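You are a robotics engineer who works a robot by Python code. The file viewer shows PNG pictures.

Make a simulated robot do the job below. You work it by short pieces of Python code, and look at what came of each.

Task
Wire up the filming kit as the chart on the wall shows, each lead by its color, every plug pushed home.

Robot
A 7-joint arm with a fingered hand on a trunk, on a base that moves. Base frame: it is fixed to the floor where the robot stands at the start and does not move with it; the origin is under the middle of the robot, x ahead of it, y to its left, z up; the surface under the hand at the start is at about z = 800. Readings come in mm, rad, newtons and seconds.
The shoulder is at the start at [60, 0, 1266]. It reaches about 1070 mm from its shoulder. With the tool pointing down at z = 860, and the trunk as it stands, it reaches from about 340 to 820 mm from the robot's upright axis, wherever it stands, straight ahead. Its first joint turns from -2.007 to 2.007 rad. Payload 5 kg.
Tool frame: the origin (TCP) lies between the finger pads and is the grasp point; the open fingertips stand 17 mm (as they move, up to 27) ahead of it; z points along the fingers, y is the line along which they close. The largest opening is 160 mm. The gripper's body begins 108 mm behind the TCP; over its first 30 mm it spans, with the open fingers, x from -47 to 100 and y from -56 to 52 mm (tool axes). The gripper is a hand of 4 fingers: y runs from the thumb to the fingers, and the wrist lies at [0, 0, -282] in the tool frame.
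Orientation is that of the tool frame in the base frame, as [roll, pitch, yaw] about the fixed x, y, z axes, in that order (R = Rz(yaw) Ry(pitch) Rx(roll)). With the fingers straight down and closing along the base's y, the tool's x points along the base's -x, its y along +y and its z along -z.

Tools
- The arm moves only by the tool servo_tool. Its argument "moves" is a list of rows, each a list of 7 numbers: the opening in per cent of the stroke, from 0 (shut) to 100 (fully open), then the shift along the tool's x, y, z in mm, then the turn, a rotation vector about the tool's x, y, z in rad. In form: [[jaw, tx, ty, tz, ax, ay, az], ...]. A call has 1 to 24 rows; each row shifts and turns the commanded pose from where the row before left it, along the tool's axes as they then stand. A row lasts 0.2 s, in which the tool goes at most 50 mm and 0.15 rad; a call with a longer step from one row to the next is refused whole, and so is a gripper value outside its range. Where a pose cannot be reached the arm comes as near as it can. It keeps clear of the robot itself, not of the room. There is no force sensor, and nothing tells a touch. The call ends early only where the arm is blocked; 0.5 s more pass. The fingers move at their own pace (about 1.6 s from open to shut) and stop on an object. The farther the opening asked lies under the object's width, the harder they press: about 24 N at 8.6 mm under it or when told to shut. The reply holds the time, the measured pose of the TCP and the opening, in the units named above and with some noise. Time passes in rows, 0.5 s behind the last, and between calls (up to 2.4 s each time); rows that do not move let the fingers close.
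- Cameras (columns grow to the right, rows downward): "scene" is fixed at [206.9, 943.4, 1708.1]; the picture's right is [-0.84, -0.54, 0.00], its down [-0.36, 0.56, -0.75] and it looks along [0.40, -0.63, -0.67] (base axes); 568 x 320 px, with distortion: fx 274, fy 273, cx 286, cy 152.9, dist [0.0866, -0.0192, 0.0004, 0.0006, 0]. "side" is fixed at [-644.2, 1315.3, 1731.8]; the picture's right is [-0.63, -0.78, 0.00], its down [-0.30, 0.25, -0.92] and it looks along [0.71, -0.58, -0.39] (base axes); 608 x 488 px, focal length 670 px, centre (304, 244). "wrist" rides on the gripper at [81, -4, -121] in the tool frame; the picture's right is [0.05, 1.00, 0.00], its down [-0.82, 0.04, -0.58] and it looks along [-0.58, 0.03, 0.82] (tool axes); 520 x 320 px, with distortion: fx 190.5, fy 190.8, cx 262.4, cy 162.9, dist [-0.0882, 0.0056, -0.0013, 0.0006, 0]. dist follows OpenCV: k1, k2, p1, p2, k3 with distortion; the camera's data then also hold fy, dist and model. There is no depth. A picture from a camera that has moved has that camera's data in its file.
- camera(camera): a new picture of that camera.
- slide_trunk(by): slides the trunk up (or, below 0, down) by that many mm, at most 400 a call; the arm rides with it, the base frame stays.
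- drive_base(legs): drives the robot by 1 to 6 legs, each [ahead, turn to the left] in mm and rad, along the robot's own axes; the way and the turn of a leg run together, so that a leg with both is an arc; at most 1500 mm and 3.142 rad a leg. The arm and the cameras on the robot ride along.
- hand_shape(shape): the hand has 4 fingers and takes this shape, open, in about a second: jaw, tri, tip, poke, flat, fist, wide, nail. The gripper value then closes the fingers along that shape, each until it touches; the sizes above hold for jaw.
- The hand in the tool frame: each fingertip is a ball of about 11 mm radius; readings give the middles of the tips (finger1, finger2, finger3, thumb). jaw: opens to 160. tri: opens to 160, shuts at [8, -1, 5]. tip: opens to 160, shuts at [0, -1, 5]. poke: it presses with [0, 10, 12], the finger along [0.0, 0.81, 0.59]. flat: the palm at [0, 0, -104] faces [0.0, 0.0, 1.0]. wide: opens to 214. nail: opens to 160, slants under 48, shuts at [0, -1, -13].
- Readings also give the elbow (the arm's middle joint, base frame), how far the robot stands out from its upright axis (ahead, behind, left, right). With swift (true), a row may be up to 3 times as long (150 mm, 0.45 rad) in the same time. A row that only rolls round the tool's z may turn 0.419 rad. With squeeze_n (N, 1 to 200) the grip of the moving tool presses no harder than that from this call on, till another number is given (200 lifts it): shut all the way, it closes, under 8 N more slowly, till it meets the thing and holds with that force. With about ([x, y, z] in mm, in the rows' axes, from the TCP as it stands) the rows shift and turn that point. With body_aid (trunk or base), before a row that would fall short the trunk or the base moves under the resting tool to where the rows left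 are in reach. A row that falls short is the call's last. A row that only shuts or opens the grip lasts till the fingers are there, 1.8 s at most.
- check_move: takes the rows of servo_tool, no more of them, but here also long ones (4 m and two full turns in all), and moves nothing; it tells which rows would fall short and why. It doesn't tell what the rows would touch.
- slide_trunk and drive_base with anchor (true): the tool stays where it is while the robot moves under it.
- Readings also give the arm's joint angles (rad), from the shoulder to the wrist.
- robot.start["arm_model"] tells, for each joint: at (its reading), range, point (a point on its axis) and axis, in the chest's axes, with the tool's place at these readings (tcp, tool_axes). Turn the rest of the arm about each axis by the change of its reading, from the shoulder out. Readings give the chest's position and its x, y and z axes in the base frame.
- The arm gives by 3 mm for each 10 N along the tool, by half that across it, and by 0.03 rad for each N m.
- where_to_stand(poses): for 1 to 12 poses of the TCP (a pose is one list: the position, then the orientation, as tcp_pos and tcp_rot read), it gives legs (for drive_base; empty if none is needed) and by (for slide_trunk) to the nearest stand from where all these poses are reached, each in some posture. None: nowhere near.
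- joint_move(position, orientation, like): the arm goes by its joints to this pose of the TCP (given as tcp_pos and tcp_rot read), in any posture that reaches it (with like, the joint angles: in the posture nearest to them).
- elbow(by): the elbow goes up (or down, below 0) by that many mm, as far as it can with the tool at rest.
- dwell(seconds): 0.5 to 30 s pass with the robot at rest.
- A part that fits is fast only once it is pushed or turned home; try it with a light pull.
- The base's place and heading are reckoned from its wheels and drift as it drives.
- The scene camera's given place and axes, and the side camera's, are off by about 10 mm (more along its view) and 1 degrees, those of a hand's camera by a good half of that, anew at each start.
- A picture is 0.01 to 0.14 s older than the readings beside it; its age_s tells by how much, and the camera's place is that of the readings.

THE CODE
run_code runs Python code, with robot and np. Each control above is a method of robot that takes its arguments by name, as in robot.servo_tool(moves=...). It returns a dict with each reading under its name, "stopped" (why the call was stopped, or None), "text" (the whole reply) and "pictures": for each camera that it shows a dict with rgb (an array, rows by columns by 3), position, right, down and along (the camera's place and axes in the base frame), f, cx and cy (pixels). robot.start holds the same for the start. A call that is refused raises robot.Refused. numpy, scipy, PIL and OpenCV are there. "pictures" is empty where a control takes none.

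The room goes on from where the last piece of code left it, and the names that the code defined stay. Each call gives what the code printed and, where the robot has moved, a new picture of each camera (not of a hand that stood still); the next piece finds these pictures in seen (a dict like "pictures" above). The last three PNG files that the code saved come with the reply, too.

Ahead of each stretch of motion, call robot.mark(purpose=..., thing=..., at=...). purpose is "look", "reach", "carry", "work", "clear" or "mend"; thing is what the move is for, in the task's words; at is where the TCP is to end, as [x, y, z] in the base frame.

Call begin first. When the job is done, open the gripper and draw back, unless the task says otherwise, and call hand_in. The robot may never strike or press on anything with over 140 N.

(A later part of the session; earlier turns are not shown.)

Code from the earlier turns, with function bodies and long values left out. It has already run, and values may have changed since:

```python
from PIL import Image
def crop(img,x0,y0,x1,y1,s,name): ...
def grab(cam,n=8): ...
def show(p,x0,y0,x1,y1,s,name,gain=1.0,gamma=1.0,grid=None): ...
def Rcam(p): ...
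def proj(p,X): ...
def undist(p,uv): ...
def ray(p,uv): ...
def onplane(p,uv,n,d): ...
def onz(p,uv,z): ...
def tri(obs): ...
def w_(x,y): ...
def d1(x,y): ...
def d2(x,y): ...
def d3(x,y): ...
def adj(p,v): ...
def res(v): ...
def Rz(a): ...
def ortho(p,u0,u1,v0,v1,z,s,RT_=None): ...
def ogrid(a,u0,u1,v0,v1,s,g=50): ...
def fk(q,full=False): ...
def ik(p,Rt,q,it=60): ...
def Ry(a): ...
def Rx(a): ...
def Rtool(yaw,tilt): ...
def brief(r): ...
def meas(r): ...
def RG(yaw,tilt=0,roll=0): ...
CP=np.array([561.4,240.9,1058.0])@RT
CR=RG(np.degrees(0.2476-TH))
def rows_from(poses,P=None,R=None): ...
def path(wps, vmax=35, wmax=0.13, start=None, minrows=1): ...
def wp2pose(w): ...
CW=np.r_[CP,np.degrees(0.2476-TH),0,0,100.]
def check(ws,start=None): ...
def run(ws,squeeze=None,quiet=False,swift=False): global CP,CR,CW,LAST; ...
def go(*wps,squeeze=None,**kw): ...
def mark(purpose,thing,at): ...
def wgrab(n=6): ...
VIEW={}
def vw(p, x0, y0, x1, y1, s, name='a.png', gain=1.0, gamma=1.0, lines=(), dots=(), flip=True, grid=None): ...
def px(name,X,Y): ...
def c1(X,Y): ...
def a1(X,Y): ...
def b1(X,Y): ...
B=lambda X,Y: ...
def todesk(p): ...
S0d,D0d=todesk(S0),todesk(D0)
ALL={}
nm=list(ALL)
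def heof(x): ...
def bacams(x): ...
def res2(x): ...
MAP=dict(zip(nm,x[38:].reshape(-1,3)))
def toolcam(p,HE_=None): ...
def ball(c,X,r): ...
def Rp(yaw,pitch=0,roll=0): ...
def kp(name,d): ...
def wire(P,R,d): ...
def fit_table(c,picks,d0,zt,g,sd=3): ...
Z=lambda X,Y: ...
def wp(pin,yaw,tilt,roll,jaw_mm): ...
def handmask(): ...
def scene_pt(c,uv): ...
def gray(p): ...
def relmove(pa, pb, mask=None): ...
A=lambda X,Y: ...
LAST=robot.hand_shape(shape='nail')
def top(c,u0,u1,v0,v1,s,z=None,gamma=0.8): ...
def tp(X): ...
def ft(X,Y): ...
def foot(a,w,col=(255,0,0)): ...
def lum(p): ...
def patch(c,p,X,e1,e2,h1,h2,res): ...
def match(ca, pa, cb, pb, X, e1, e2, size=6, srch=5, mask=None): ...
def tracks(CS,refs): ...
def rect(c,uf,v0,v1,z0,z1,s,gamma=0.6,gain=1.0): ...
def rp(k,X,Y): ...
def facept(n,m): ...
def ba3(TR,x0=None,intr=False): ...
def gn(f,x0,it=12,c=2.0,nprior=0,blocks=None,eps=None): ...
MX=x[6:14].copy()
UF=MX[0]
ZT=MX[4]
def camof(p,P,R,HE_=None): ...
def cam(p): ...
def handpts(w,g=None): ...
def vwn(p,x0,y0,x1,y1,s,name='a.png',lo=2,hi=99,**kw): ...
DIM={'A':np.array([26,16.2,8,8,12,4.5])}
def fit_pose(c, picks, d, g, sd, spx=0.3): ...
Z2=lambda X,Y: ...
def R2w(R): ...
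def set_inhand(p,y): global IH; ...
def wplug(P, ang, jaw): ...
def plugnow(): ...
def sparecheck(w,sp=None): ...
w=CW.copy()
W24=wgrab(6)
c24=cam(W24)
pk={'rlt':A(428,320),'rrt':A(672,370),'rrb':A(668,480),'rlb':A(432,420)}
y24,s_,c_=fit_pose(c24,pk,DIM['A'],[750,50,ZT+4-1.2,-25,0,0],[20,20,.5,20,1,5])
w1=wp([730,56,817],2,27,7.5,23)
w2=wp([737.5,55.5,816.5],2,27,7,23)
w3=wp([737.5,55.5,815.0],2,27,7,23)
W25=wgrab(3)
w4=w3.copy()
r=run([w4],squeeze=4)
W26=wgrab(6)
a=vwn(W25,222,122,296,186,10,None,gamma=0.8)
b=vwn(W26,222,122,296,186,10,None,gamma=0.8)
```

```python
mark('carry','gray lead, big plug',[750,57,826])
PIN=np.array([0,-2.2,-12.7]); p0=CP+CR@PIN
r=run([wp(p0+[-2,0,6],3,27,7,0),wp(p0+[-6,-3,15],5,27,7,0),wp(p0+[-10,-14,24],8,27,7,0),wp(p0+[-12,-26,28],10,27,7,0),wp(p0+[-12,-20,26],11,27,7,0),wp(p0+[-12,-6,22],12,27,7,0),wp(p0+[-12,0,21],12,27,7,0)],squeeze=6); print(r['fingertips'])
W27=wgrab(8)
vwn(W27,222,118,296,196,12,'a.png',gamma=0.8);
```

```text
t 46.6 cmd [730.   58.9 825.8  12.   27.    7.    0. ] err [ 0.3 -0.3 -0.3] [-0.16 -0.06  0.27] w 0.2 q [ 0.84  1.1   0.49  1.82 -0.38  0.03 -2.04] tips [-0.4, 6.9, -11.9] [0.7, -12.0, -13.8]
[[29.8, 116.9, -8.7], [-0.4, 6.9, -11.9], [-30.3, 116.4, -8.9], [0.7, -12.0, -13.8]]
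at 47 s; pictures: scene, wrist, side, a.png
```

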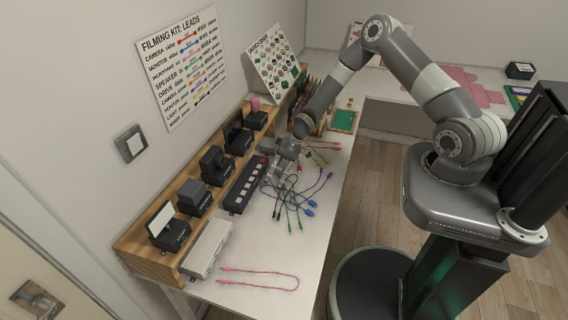

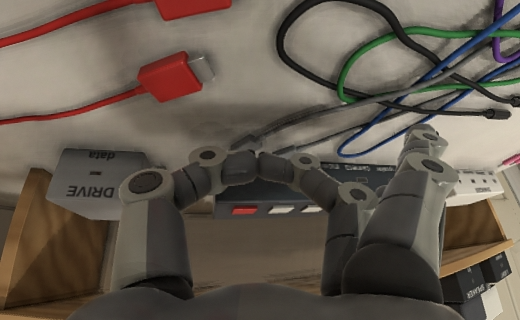

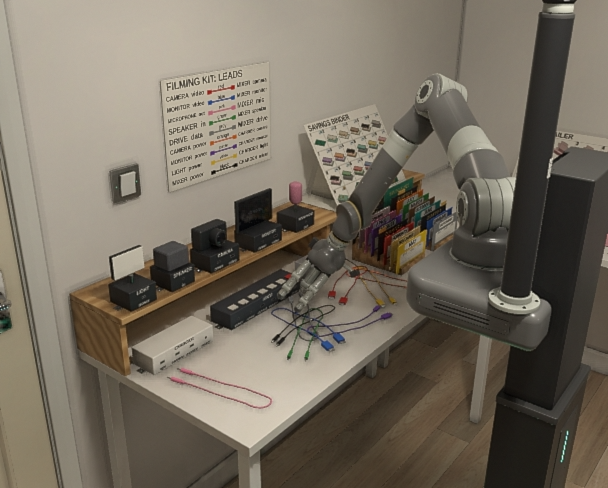

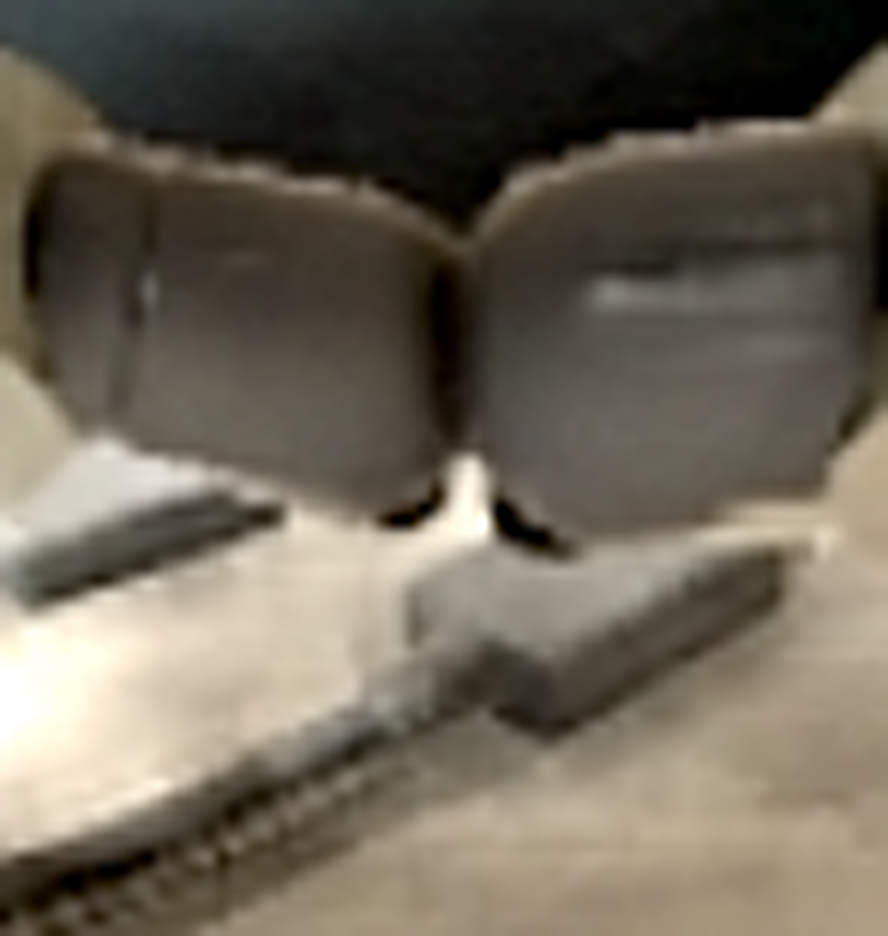

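```python
c27=cam(W27)
pk={'rlt':A(412,585),'rrt':A(545,668),'rrb':A(550,738),'frt':A(785,540),'frb':A(785,605)}
y27,s_,c_=fit_pose(c27,pk,DIM['A'],[750,50,ZT+4,-40,0,0],[20,20,.5,20,1,2]); print(y27.round(1),s_.round(1),c_)
# re-register the fixed cameras to the refined map
def refit_fixed(c0,obs):
    X=np.array([o_[0] for o_ in obs]); uv=np.array([o_[1] for o_ in obs])
    f=lambda v: np.r_[v[:3]/12,v[3:]/0.02,((proj(adj(c0,v),X)-uv)/0.5).ravel()]
    o=gn(f,np.zeros(6),nprior=6); print(o.x,np.abs(o.fun[6:]).mean()*0.5); return adj(c0,o.x)
old=np.array([MAP[n] for n in ['s_pow','s_spk','s_cam','s_drv','mix_bot_fl','mix_bot_fr']]); new=np.array([facept(n,MX) for n in ['s0','s1','s2','s5','bl','br']]); print(new-old)
def mapfix(X): return np.array([X[0]-3.2,170+(X[1]-170)*1.008+5,802.4+(X[2]-800.2)*1.005])
SC=refit_fixed(S0d,[(mapfix(MAP[n]),ALL[n]['S']) for n in nm if 'S' in ALL[n]]); DC=refit_fixed(D0d,[(mapfix(MAP[n]),ALL[n]['D']) for n in nm if 'D' in ALL[n]])
def fixed(name,n=4):
    c=dict(SC if name=='scene' else DC); c['img']=grab(name,n)['img']; return c
D=fixed('side',6); S=fixed('scene',6)
a=top(D,420,800,-120,480,2.2); b=top(S,420,800,-120,480,2.2); Image.fromarray(a).save('a.png'); 
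a=top(c27,600,790,-60,340,3.5); Image.fromarray(a).save('b.png')
```

```text
[758.7  44.2 804.9 -35.2  -0.1   1.8] [0.8 0.3 0.5 0.8 0.7 1.1] 33.52134744827029
[[-4.133  6.175  2.781]
 [-3.8    5.803  2.786]
 [-3.497  5.397  2.772]
 [-2.426  3.6    2.68 ]
 [-4.188  6.948  2.202]
 [-2.044  5.063  2.3  ]]
[-16.303  14.768  -3.041  -0.003   0.     -0.013] 0.2436503493479524
[10.242  9.942 -1.959  0.001  0.018 -0.   ] 0.1817510321973061
at 47 s; pictures: a.png, b.png
```

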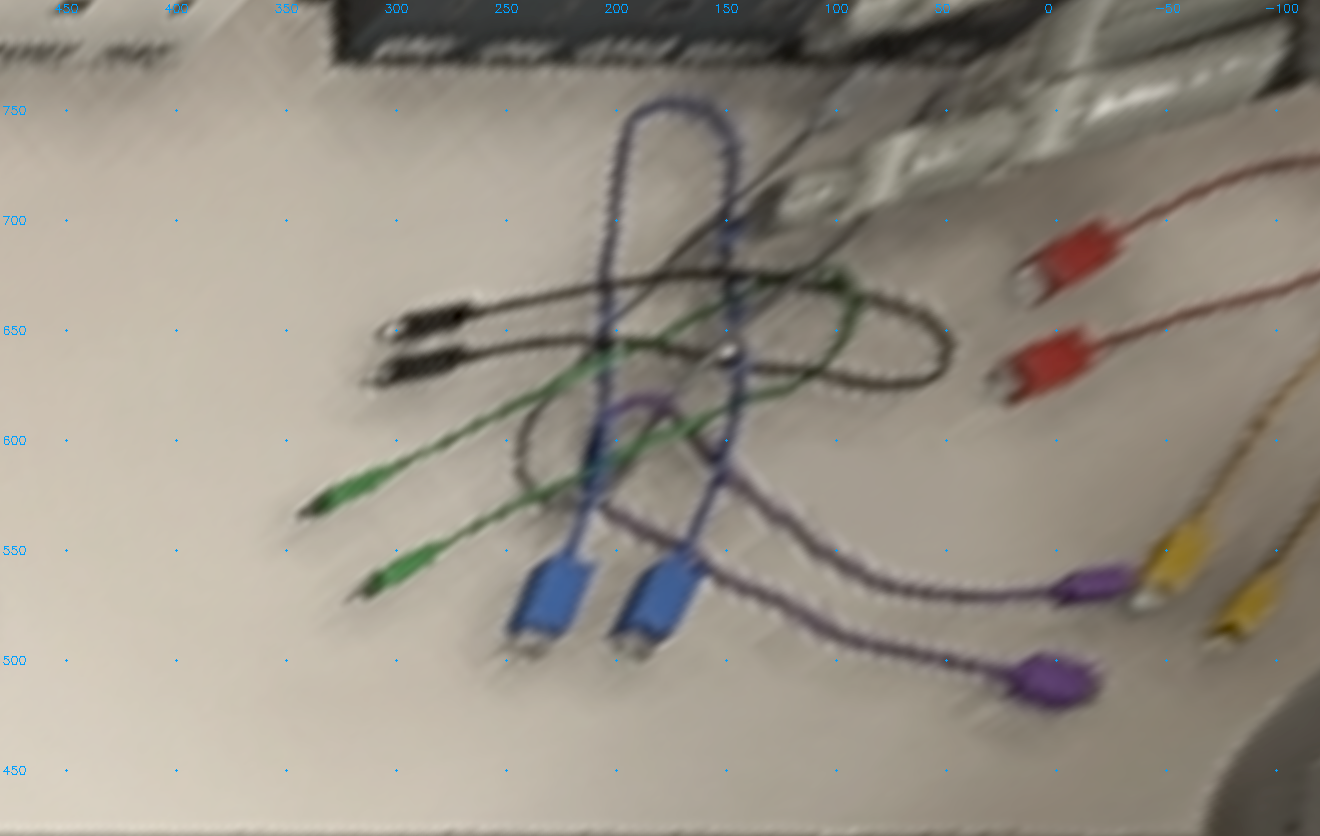

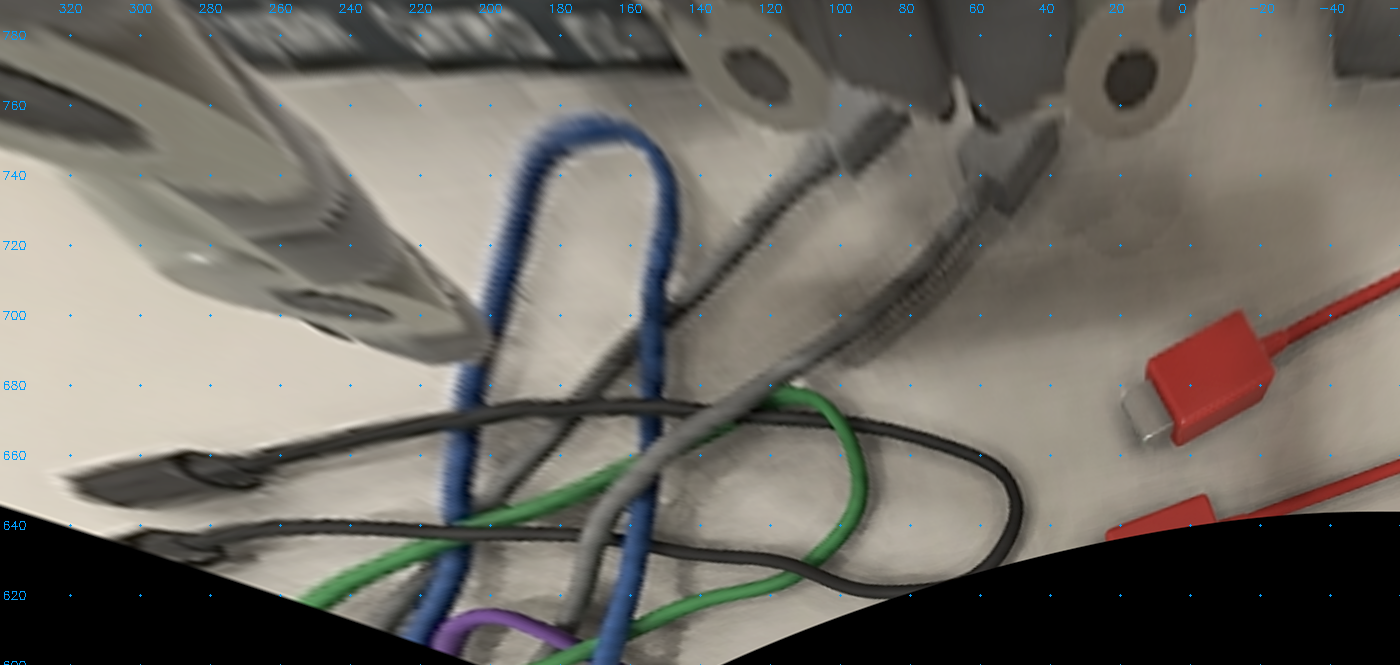

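```python
mark('mend','gray lead, big plug',[750,52,804])
PIN=np.array([0,-1.0,-12.5])
w0=wp([738,50,831],6,25,5.5,31)
r=run([w0],squeeze=200)
w1=wp([743.5,48.5,824],6,25,5.5,31); w2=wp([744,48.5,816.3],6,25,5.5,31)
print(sparecheck(w2))
r=run([w1,w2]); print(r['fingertips']); W28=wgrab(4)
vwn(W28,222,122,296,186,10,'a.png',gamma=0.8);
```

```text
t 47.3 cmd [743.   52.6 819.8   6.   25.    5.5  19.4] err [-0.3 -1.4  1. ] [-0.06 -0.05  0.17] w 19.8 q [ 0.72  1.08  0.39  1.79 -0.29  0.   -1.93] tips [0.1, 24.2, -10.5] [-0.2, -25.2, -13.1]
[array([757.1, 173.2, 841.9]), array([703.9, 167.9, 815.9])]
t 48.3 cmd [749.   51.1 805.1   6.   25.    5.5  19.4] err [-1.3 -0.7 -0.5] [-0.27 -0.01  0.13] w 30.2 q [ 0.7   1.12  0.38  1.75 -0.29  0.   -1.93] tips [0.8, 25.7, -11.5] [0.1, -27.6, -13.1]
[[29.5, 125.4, -14.0], [0.8, 25.7, -11.5], [-29.4, 123.5, -13.9], [0.1, -27.6, -13.1]]
at 48 s; pictures: scene, wrist, side, a.png
```

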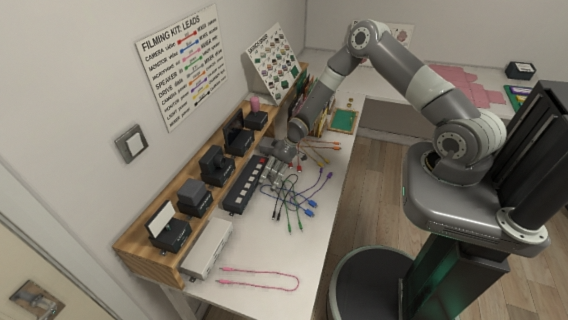

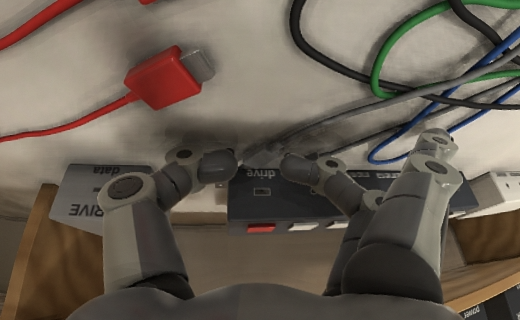

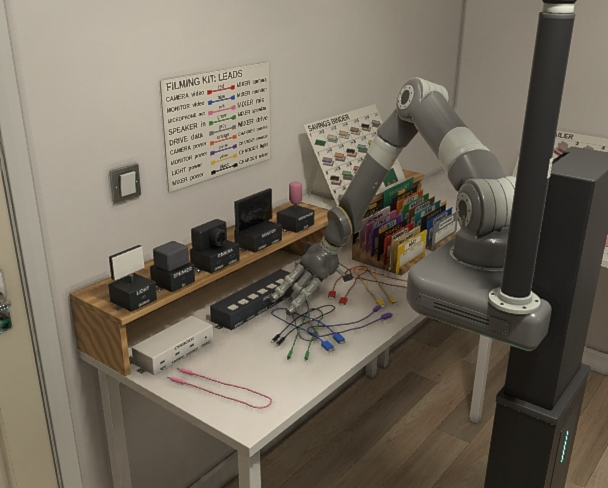

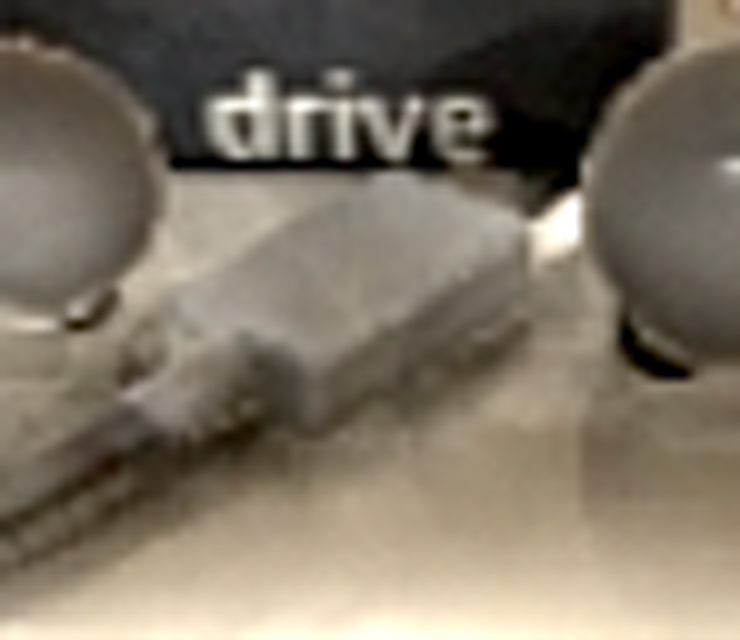

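```python
w3=wp([744.5,54,815.5],6,25,5.5,24); w4=wp([744.5,58,815.2],6,25,5.5,20)
r=run([w3,w4]); W29=wgrab(3)
w5=w4.copy(); w5[6]=0
r=run([w5],squeeze=5); print(r['fingertips']); W30=wgrab(4)
a=vwn(W29,222,122,296,186,10,None,gamma=0.8); b=vwn(W30,222,122,296,186,10,None,gamma=0.8); Image.fromarray(np.hstack([a,b])).save('a.png')
```

```text
t 49.2 cmd [749.5  60.6 804.    6.   25.    5.5  12.5] err [-0.7 -1.  -0.6] [-0.27 -0.01  0.02] w 19.6 q [ 0.68  1.12  0.36  1.76 -0.28 -0.02 -1.91] tips [0.3, 17.5, -14.0] [0.2, -21.8, -14.9]
t 50.5 cmd [749.5  60.6 804.    6.   25.    5.5   0. ] err [-1.   1.4  0.6] [-0.01 -0.05  0.14] w 12.7 q [ 0.68  1.11  0.37  1.76 -0.28 -0.01 -1.92] tips [0.0, 14.7, -12.3] [0.0, -19.7, -15.6]
[[29.9, 115.8, -7.3], [0.0, 14.7, -12.3], [-30.2, 114.0, -6.1], [0.0, -19.7, -15.6]]
at 51 s; pictures: scene, wrist, side, a.png
```

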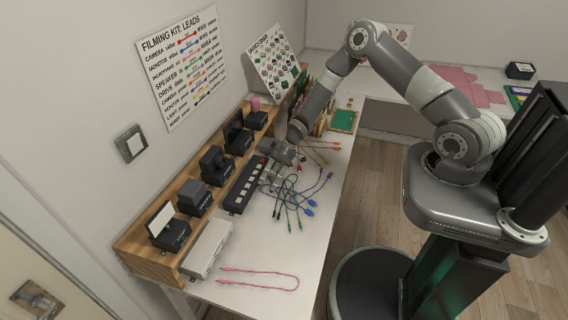

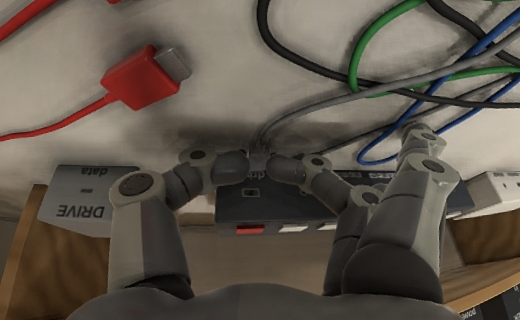

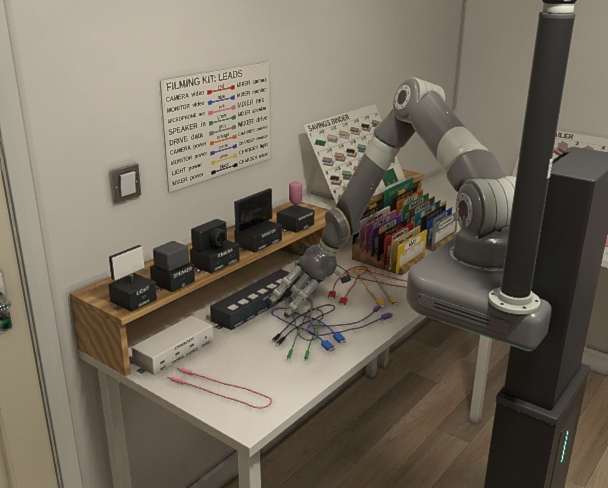

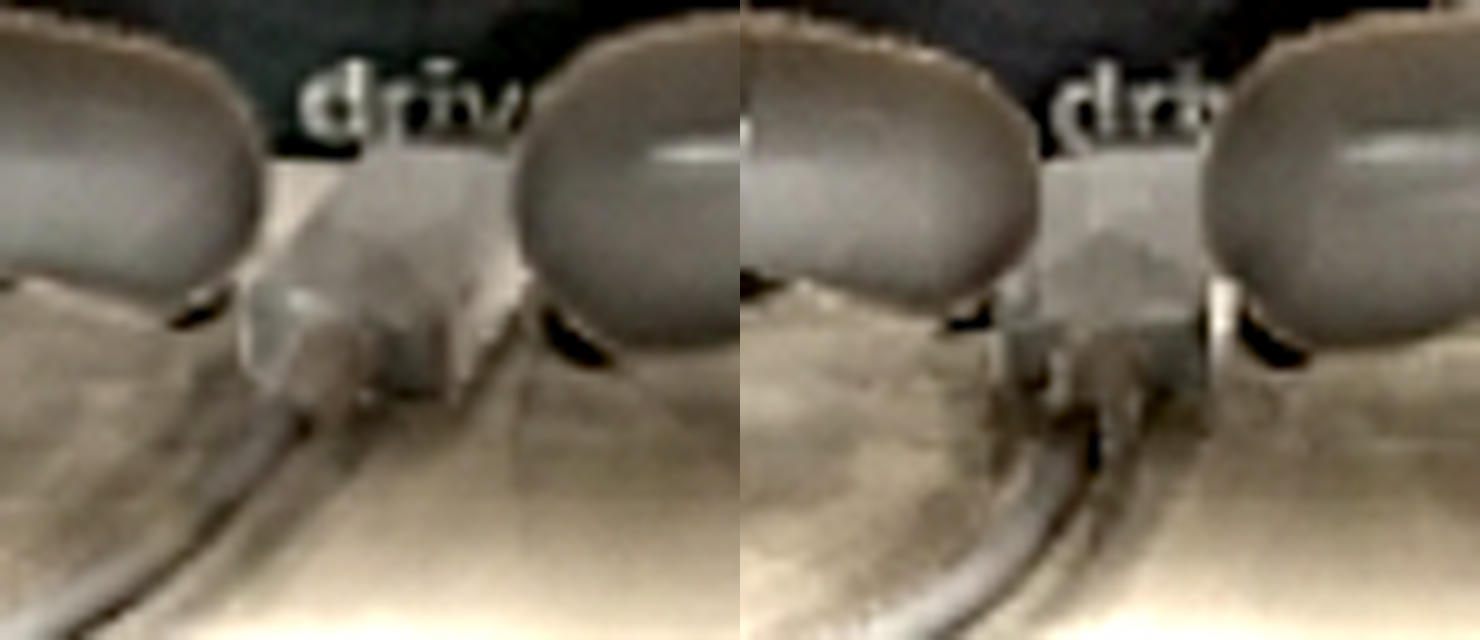

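```python
mark('carry','gray lead, big plug',[750,57,826])
PIN=np.array([0,-2.5,-13.0]); p0=CP+CR@PIN; print(p0)
ws=[wp(p0+d_,yw,25,5.5,0) for d_,yw in [([-2,0,6],6),([-7,-3,15],6),([-12,-14,24],6),([-14,-28,28],5),([-14,-32,28],4),([-14,-22,26],3),([-14,-8,22],3),([-14,-1,21],3)]]
r=run(ws); print(r['fingertips'])
W31=wgrab(10); c31=cam(W31)
vwn(W31,232,128,282,192,16,'a.png',gamma=0.9);
```

```text
[744.45   56.45  815.507]
t 52.6 cmd [735.7  59.4 825.    3.   25.    5.5   0. ] err [-1.4  1.1  0.2] [-0.06 -0.05  0.08] w 9.6 q [ 0.67  1.04  0.35  1.84 -0.25 -0.05 -1.85] tips [0.3, 15.2, -10.8] [0.4, -18.3, -14.1]
[[30.3, 109.0, -2.9], [0.3, 15.2, -10.8], [-30.3, 109.1, -4.1], [0.4, -18.3, -14.1]]
at 53 s; pictures: scene, wrist, side, a.png
```

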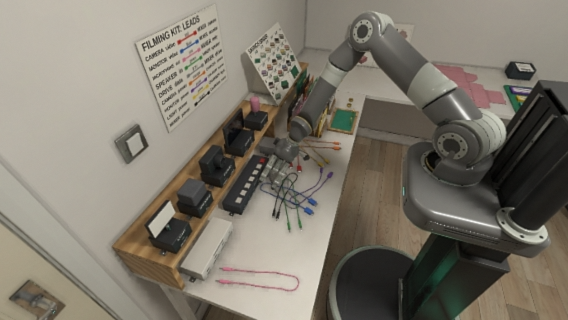

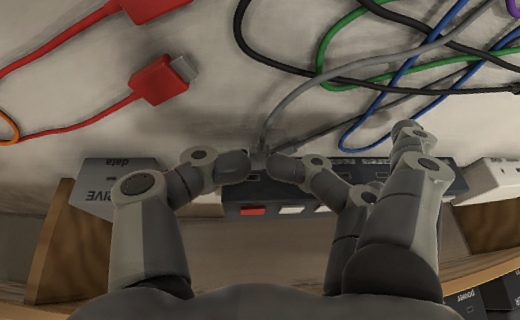

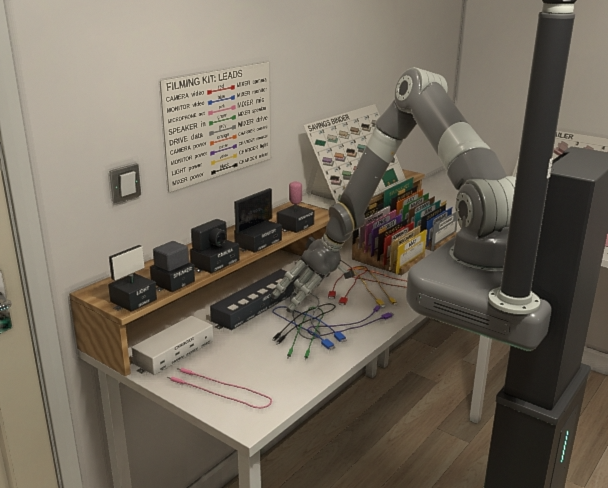

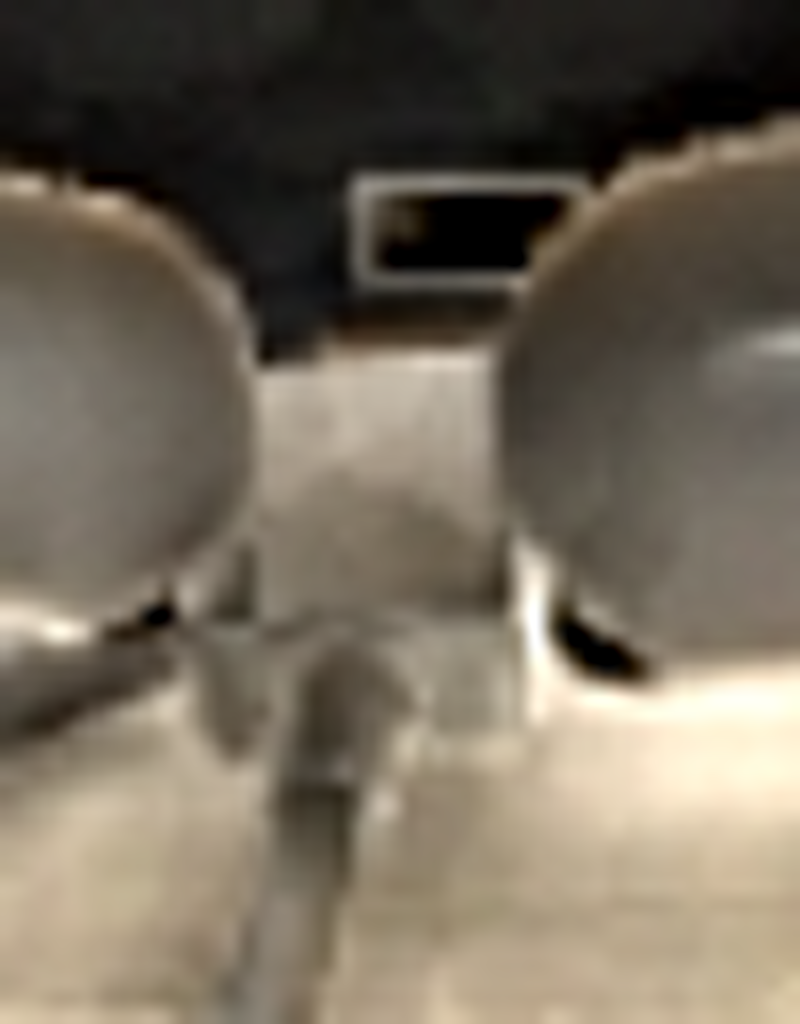

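```python
pk={'rlt':A(183,632),'rrt':A(538,612),'rlb':A(203,765),'rrb':A(530,738),'fct':A(395,355),'tct':A(420,328)}
VIEW['z']=(222,122,10,740,640,True); Z2=lambda X,Y: px('z',X-740,Y)
y30,s_,c_=fit_pose(cam(W30),{'rlt':Z2(995,325),'rrt':Z2(1225,318),'rrb':Z2(1220,408),'fct':Z2(1130,158)},DIM['A'],[762,58,ZT+4,3,0,0],[10,10,.4,5,1,2]); print('desk',y30.round(1),c_)
Pt=W30['CR'].T@(y30[:3]-W30['CP']); g=CP+CR@Pt; print(Pt,g)
y31,s_,c_=fit_pose(c31,pk,DIM['A'],[*g,0,0,0],[.8,3,1.0,10,10,10]); print('hand',y31.round(1),s_.round(1),c_)
print('thumb',CP+CR@np.array(LAST['fingertips'][3])-y31[:3],'finger',CP+CR@np.array(LAST['fingertips'][1])-y31[:3])
k=onplane(c31,[A(360,186),A(362,286)],[1,0,0],UF+0.45); print('rim left',k,k.mean(0)-[0,6.85,0])
set_inhand(W31,y31)
for ang in ([0,0,0],[1.5,0,1.5]):
    w=wplug([774.2,56.3,825.2],ang,0); print(w,sparecheck(w),sparecheck(w,[[30,115,-7],0,[-30,115,-7]]))
vwn(W31,232,128,282,192,12,'b.png',gamma=0.9,lines=[(proj(c31,l),(0,255,0)) for l in wire(*plugnow(),DIM['A'])]);
```

```text
desk [760.8  59.3 806.5   4.2  -0.2  -0.6] 3.487422056233691
[-11.166  -2.248   2.233] [746.926  57.437 827.486]
hand [747.6  57.3 826.5  -0.2  -0.8  -3.6] [0.7 0.2 0.4 0.4 0.5 0.9] 16.452619771338604
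thumb [-17.128 -17.675   9.297] finger [-17.405  15.985   9.573]
rim left [[774.233  62.141 828.601]
 [774.233  62.395 821.785]] [774.233  55.418 825.193]
[762.383  58.414 823.667   3.297  26.001   9.079   0.   ] [array([781.7, 164.8, 857.6]), array([727.6, 165.9, 830.3])] [array([779.9, 170.1, 861. ]), array([725.8, 171.1, 835. ])]
[762.33   58.144 823.723   4.812  26.088  10.576   0.   ] [array([778.9, 164. , 860.5]), array([724.8, 164.5, 833.2])] [array([776.9, 169.2, 864. ]), array([722.8, 169.5, 838. ])]
at 53 s; pictures: b.png
```

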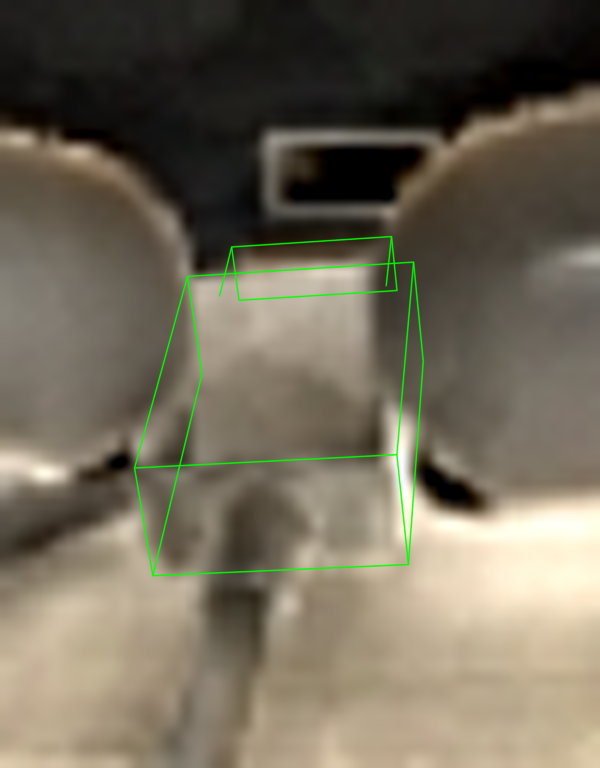

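```python
mark('work','gray lead into MIXER drive',[762,58,824])
ang=[1.5,0,2.0]
r=run([wplug([750,56.2,826.5],ang,0),wplug([757,55.8,825.5],ang,0),wplug([763,55.8,825.2],ang,0)],squeeze=4); print(r['fingertips'])
W32=wgrab(10); c32=cam(W32)
def rim(c,v,z,w=13.7,h=6.9,u=None):
    u=UF+MX[1]*(v-170) if u is None else u
    return proj(c,[[u,v+w/2,z+h/2],[u,v-w/2,z+h/2],[u,v-w/2,z-h/2],[u,v+w/2,z-h/2],[u,v+w/2,z+h/2]])
a=vwn(W32,234,130,280,180,15,'a.png',gamma=0.7); b=vwn(W32,234,130,280,180,15,None,gamma=0.7,lines=[(proj(c32,l),(0,255,0)) for l in wire(*plugnow(),DIM['A'])]+[(rim(c32,55.7,825.2),(255,0,0))])
Image.fromarray(np.hstack([a,b])).save('a.png')
```

```text
t 53.6 cmd [751.1  57.7 823.7   4.8  26.1  11.1   0. ] err [-1.2 -0.2  1.3] [-0.   -0.02  0.25] w 9.7 q [ 0.84  1.13  0.51  1.75 -0.36  0.08 -1.94] tips [0.3, 15.2, -10.8] [0.4, -18.3, -14.1]
[[30.3, 109.0, -2.9], [0.3, 15.2, -10.8], [-30.3, 109.1, -4.1], [0.4, -18.3, -14.1]]
at 54 s; pictures: scene, wrist, side, a.png
```

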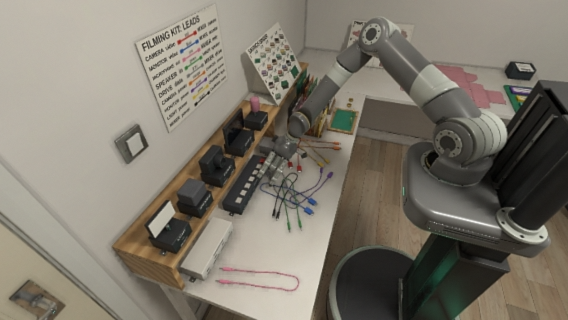

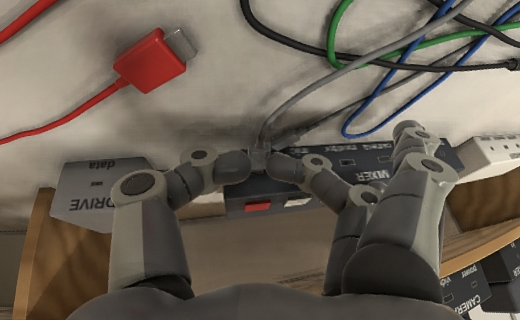

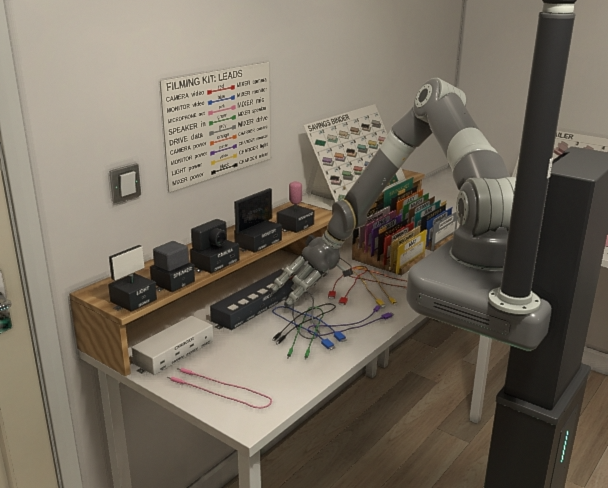

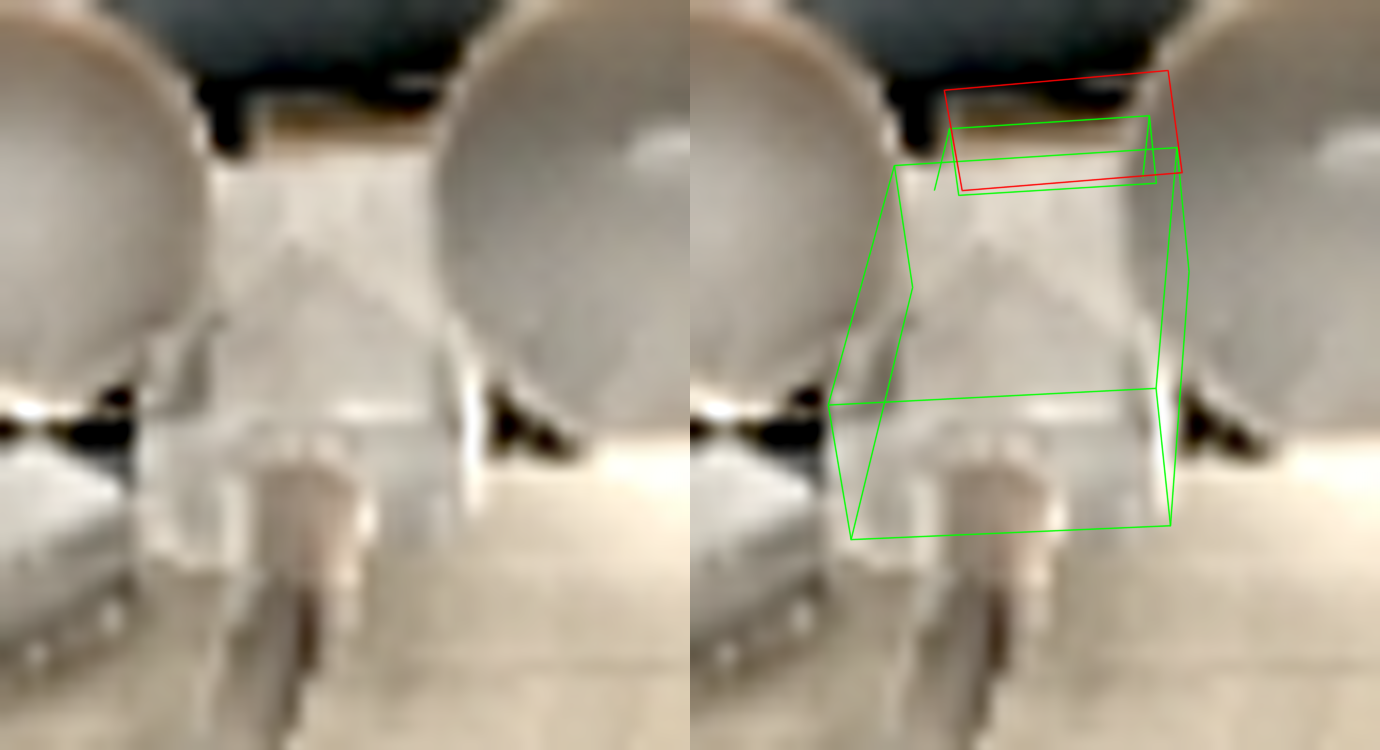

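```python
pk={'rlt':A(135,422),'rrt':A(480,408),'rlb':A(158,572),'fct':A(345,149),'tct':A(360,110)}
P,R=plugnow()
y32,s_,c_=fit_pose(c32,pk,DIM['A'],[*P,1.5,2,1],[.7,1,1.0,3,10,3]); print(y32.round(1),s_.round(1),c_,'tip',y32[:3]+Rp(*y32[3:])@[8,0,0])
print('rim top left',onplane(c32,A(248,95),[1,0,0],UF+0.45))
set_inhand(W32,y32)
for pit in (0,2,y32[4]):
    w=wplug([774.2,56,825.2],[1.5,pit,1.5],0); print(w,sparecheck(w))
```

```text
[761.9  55.5 826.    1.4   3.1   1.9] [0.6 0.2 0.3 0.4 0.5 1. ] 12.540108620193475 tip [769.908  55.723 826.487]
rim top left [774.233  62.968 828.333]
[763.295  58.108 823.465   4.252  22.906  10.819   0.   ] [array([781.8, 164. , 859.2]), array([726.3, 164.4, 835. ])]
[763.362  58.11  823.087   4.632  24.94   10.716   0.   ] [array([780.6, 164. , 859.6]), array([726. , 164.4, 833.4])]
[763.406  58.111 822.874   4.846  26.093  10.652   0.   ] [array([779.9, 164. , 859.8]), array([725.8, 164.4, 832.5])]
at 54 s; pictures: none, as the robot has not moved
```

```python
ang=[1.5,1.5,1.9]
r=run([wplug([763,56.1,824.6],ang,0),wplug([766,56.1,824.6],ang,0),wplug([768.5,56.1,824.6],ang,0),wplug([771,56.1,824.6],ang,0)]); print(r['fingertips'])
W33=wgrab(10); c33=cam(W33); print(relmove(W32,W33))
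def look(p,d,sock,name='a.png',box=(234,128,280,180),s=14,gamma=0.7):
    c=cam(p); P,R=p['CP']+p['CR']@IH[0],p['CR']@IH[1]
    a=vwn(p,*box,s,name,gamma=gamma); b=vwn(p,*box,s,None,gamma=gamma,lines=[(proj(c,l),(0,255,0)) for l in wire(P,R,d)]+[(rim(c,*sock),(255,0,0))])
    Image.fromarray(np.hstack([a,b])).save(name)
look(W33,DIM['A'],(56.1,824.9))
```

```text
t 55.0 cmd [760.1  58.2 822.6   4.6  24.5  11.1   0. ] err [ 0.9 -0.9  1.4] [ 0.03 -0.1   0.  ] w 9.7 q [ 0.81  1.14  0.51  1.7  -0.37  0.15 -1.94] tips [0.3, 15.2, -10.8] [0.4, -18.3, -14.1]
[[30.1, 110.0, -3.2], [0.3, 15.2, -10.8], [-30.2, 110.6, -4.5], [0.4, -18.3, -14.1]]
(array([ 1.48, -0.38, -0.26]), array([ 0.04, -0.02,  0.02]), 221, 1.19)
at 55 s; pictures: scene, wrist, side, a.png
```

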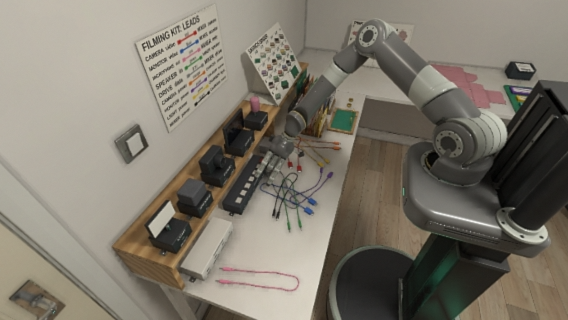

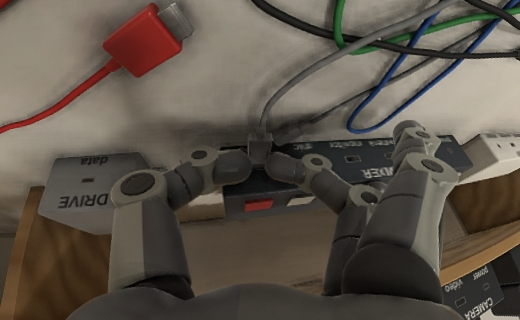

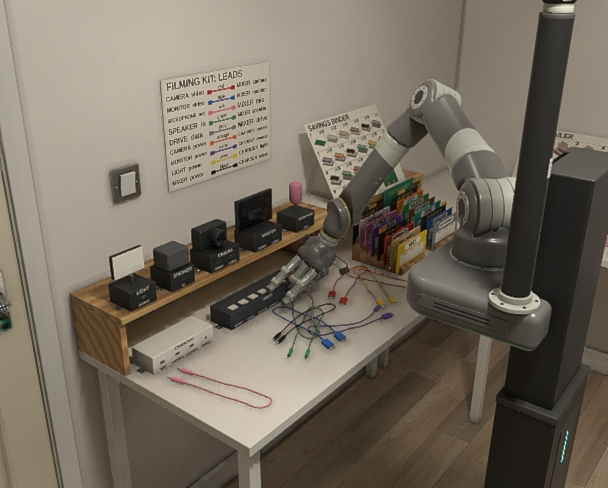

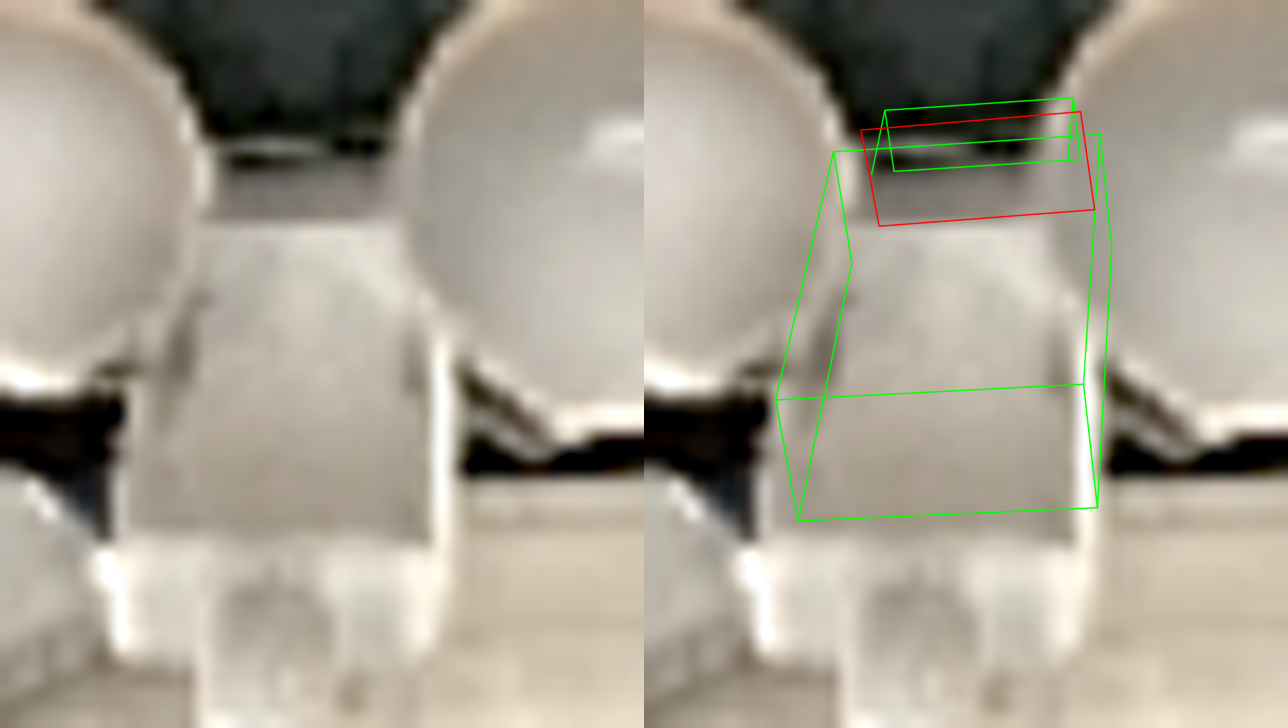

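```python
pk={'rlt':A(100,545),'rrt':A(455,542),'rlb':A(115,662),'rrb':A(442,660),'fct':A(305,222),'tct':A(308,170)}
for g0 in (760,763,766):
    y33,s_,c_=fit_pose(c33,pk,DIM['A'],[g0-1.5,56,824,1.5,8,2],[.3,3,3,5,10,5]); print(y33.round(1),round(c_,1),'tip',(y33[:3]+Rp(*y33[3:])@[8,0,0]).round(1),'pads',(Rp(*y33[3:]).T@(CP+CR@np.array([0,-1.5,-12.5])-y33[:3])).round(1))
D=fixed('side',10)
vwn(D,262,272,322,322,16,'a.png',flip=False,gamma=0.7);
vwn(W33,215,110,330,185,10,'b.png',gamma=0.7);
```

```text
[758.4  56.  826.5   2.7   5.9   6.7] 8.2 tip [766.3  56.3 827.3] pads [-2.4 -0.8  7.4]
[761.1  56.5 824.8   2.5   7.    6.9] 16.7 tip [769.1  56.9 825.8] pads [-4.9 -1.   9.5]
[764.   57.1 823.2   2.3   8.2   7. ] 31.9 tip [771.9  57.4 824.3] pads [-7.2 -1.2 11.7]
at 55 s; pictures: a.png, b.png
```

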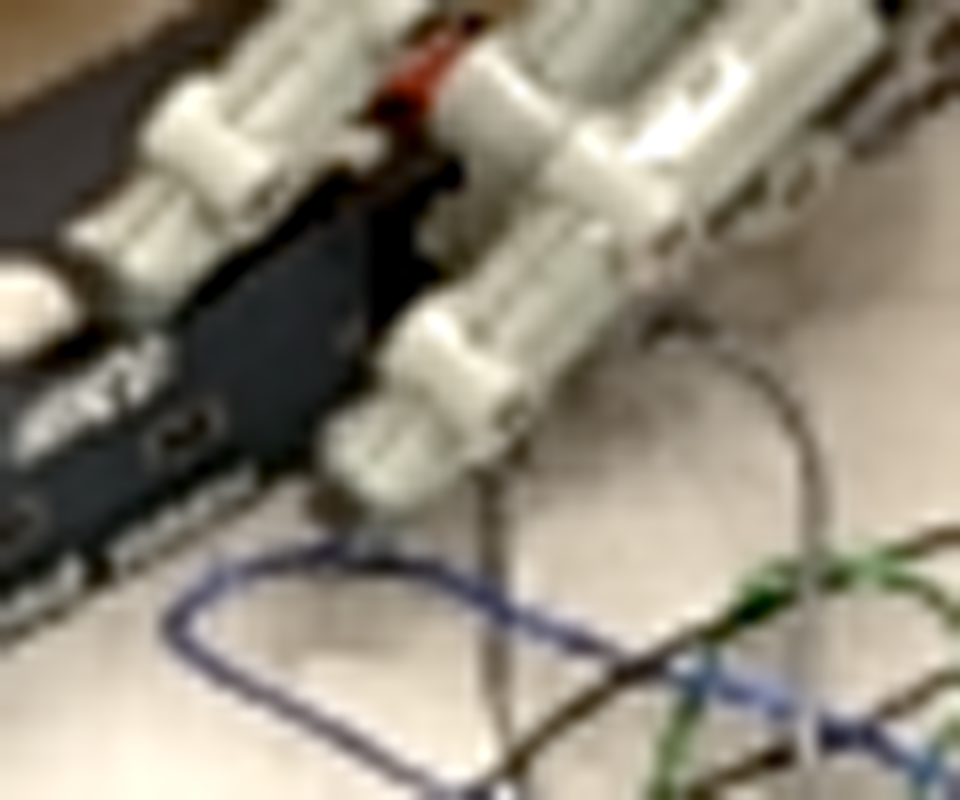

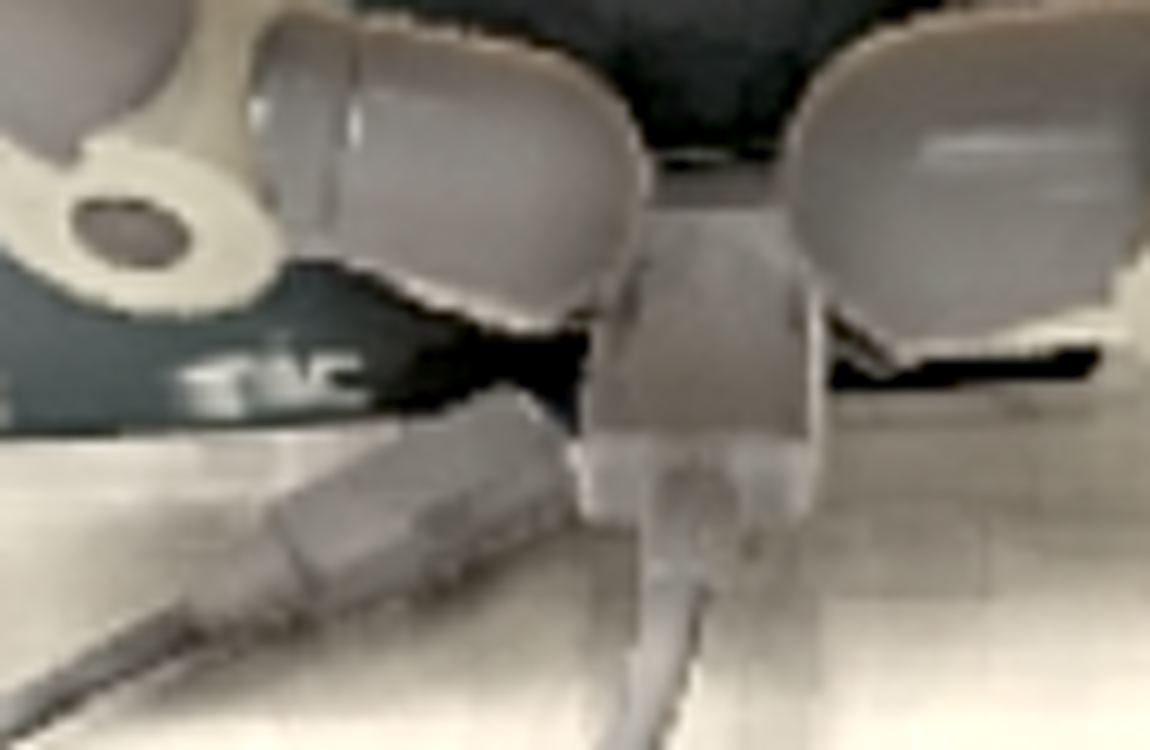

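```python
w=CW.copy(); w[2]+=2.5
r=run([w]); print(r['fingertips'])
W34=wgrab(10); print(relmove(W33,W34))
def two(p,q,box=(234,128,280,180),s=14,name='a.png',gamma=0.7):
    a=vwn(p,*box,s,None,gamma=gamma); b=vwn(q,*box,s,name,gamma=gamma); Image.fromarray(np.hstack([a,b])).save(name)
two(W33,W34)
```

```text
t 55.6 cmd [760.1  58.2 825.1   4.6  24.5  11.1   0. ] err [ 0.9 -0.5  0.1] [ 0.03 -0.16  0.06] w 9.7 q [ 0.81  1.14  0.51  1.7  -0.37  0.15 -1.94] tips [0.3, 15.2, -10.8] [0.4, -18.3, -14.1]
[[30.1, 110.0, -3.2], [0.3, 15.2, -10.8], [-29.8, 111.2, -3.3], [0.4, -18.3, -14.1]]
(array([ 0.13, -0.01, -0.88]), array([ 0.02,  0.04, -0.09]), 263, 0.25)
at 56 s; pictures: scene, wrist, side, a.png
```

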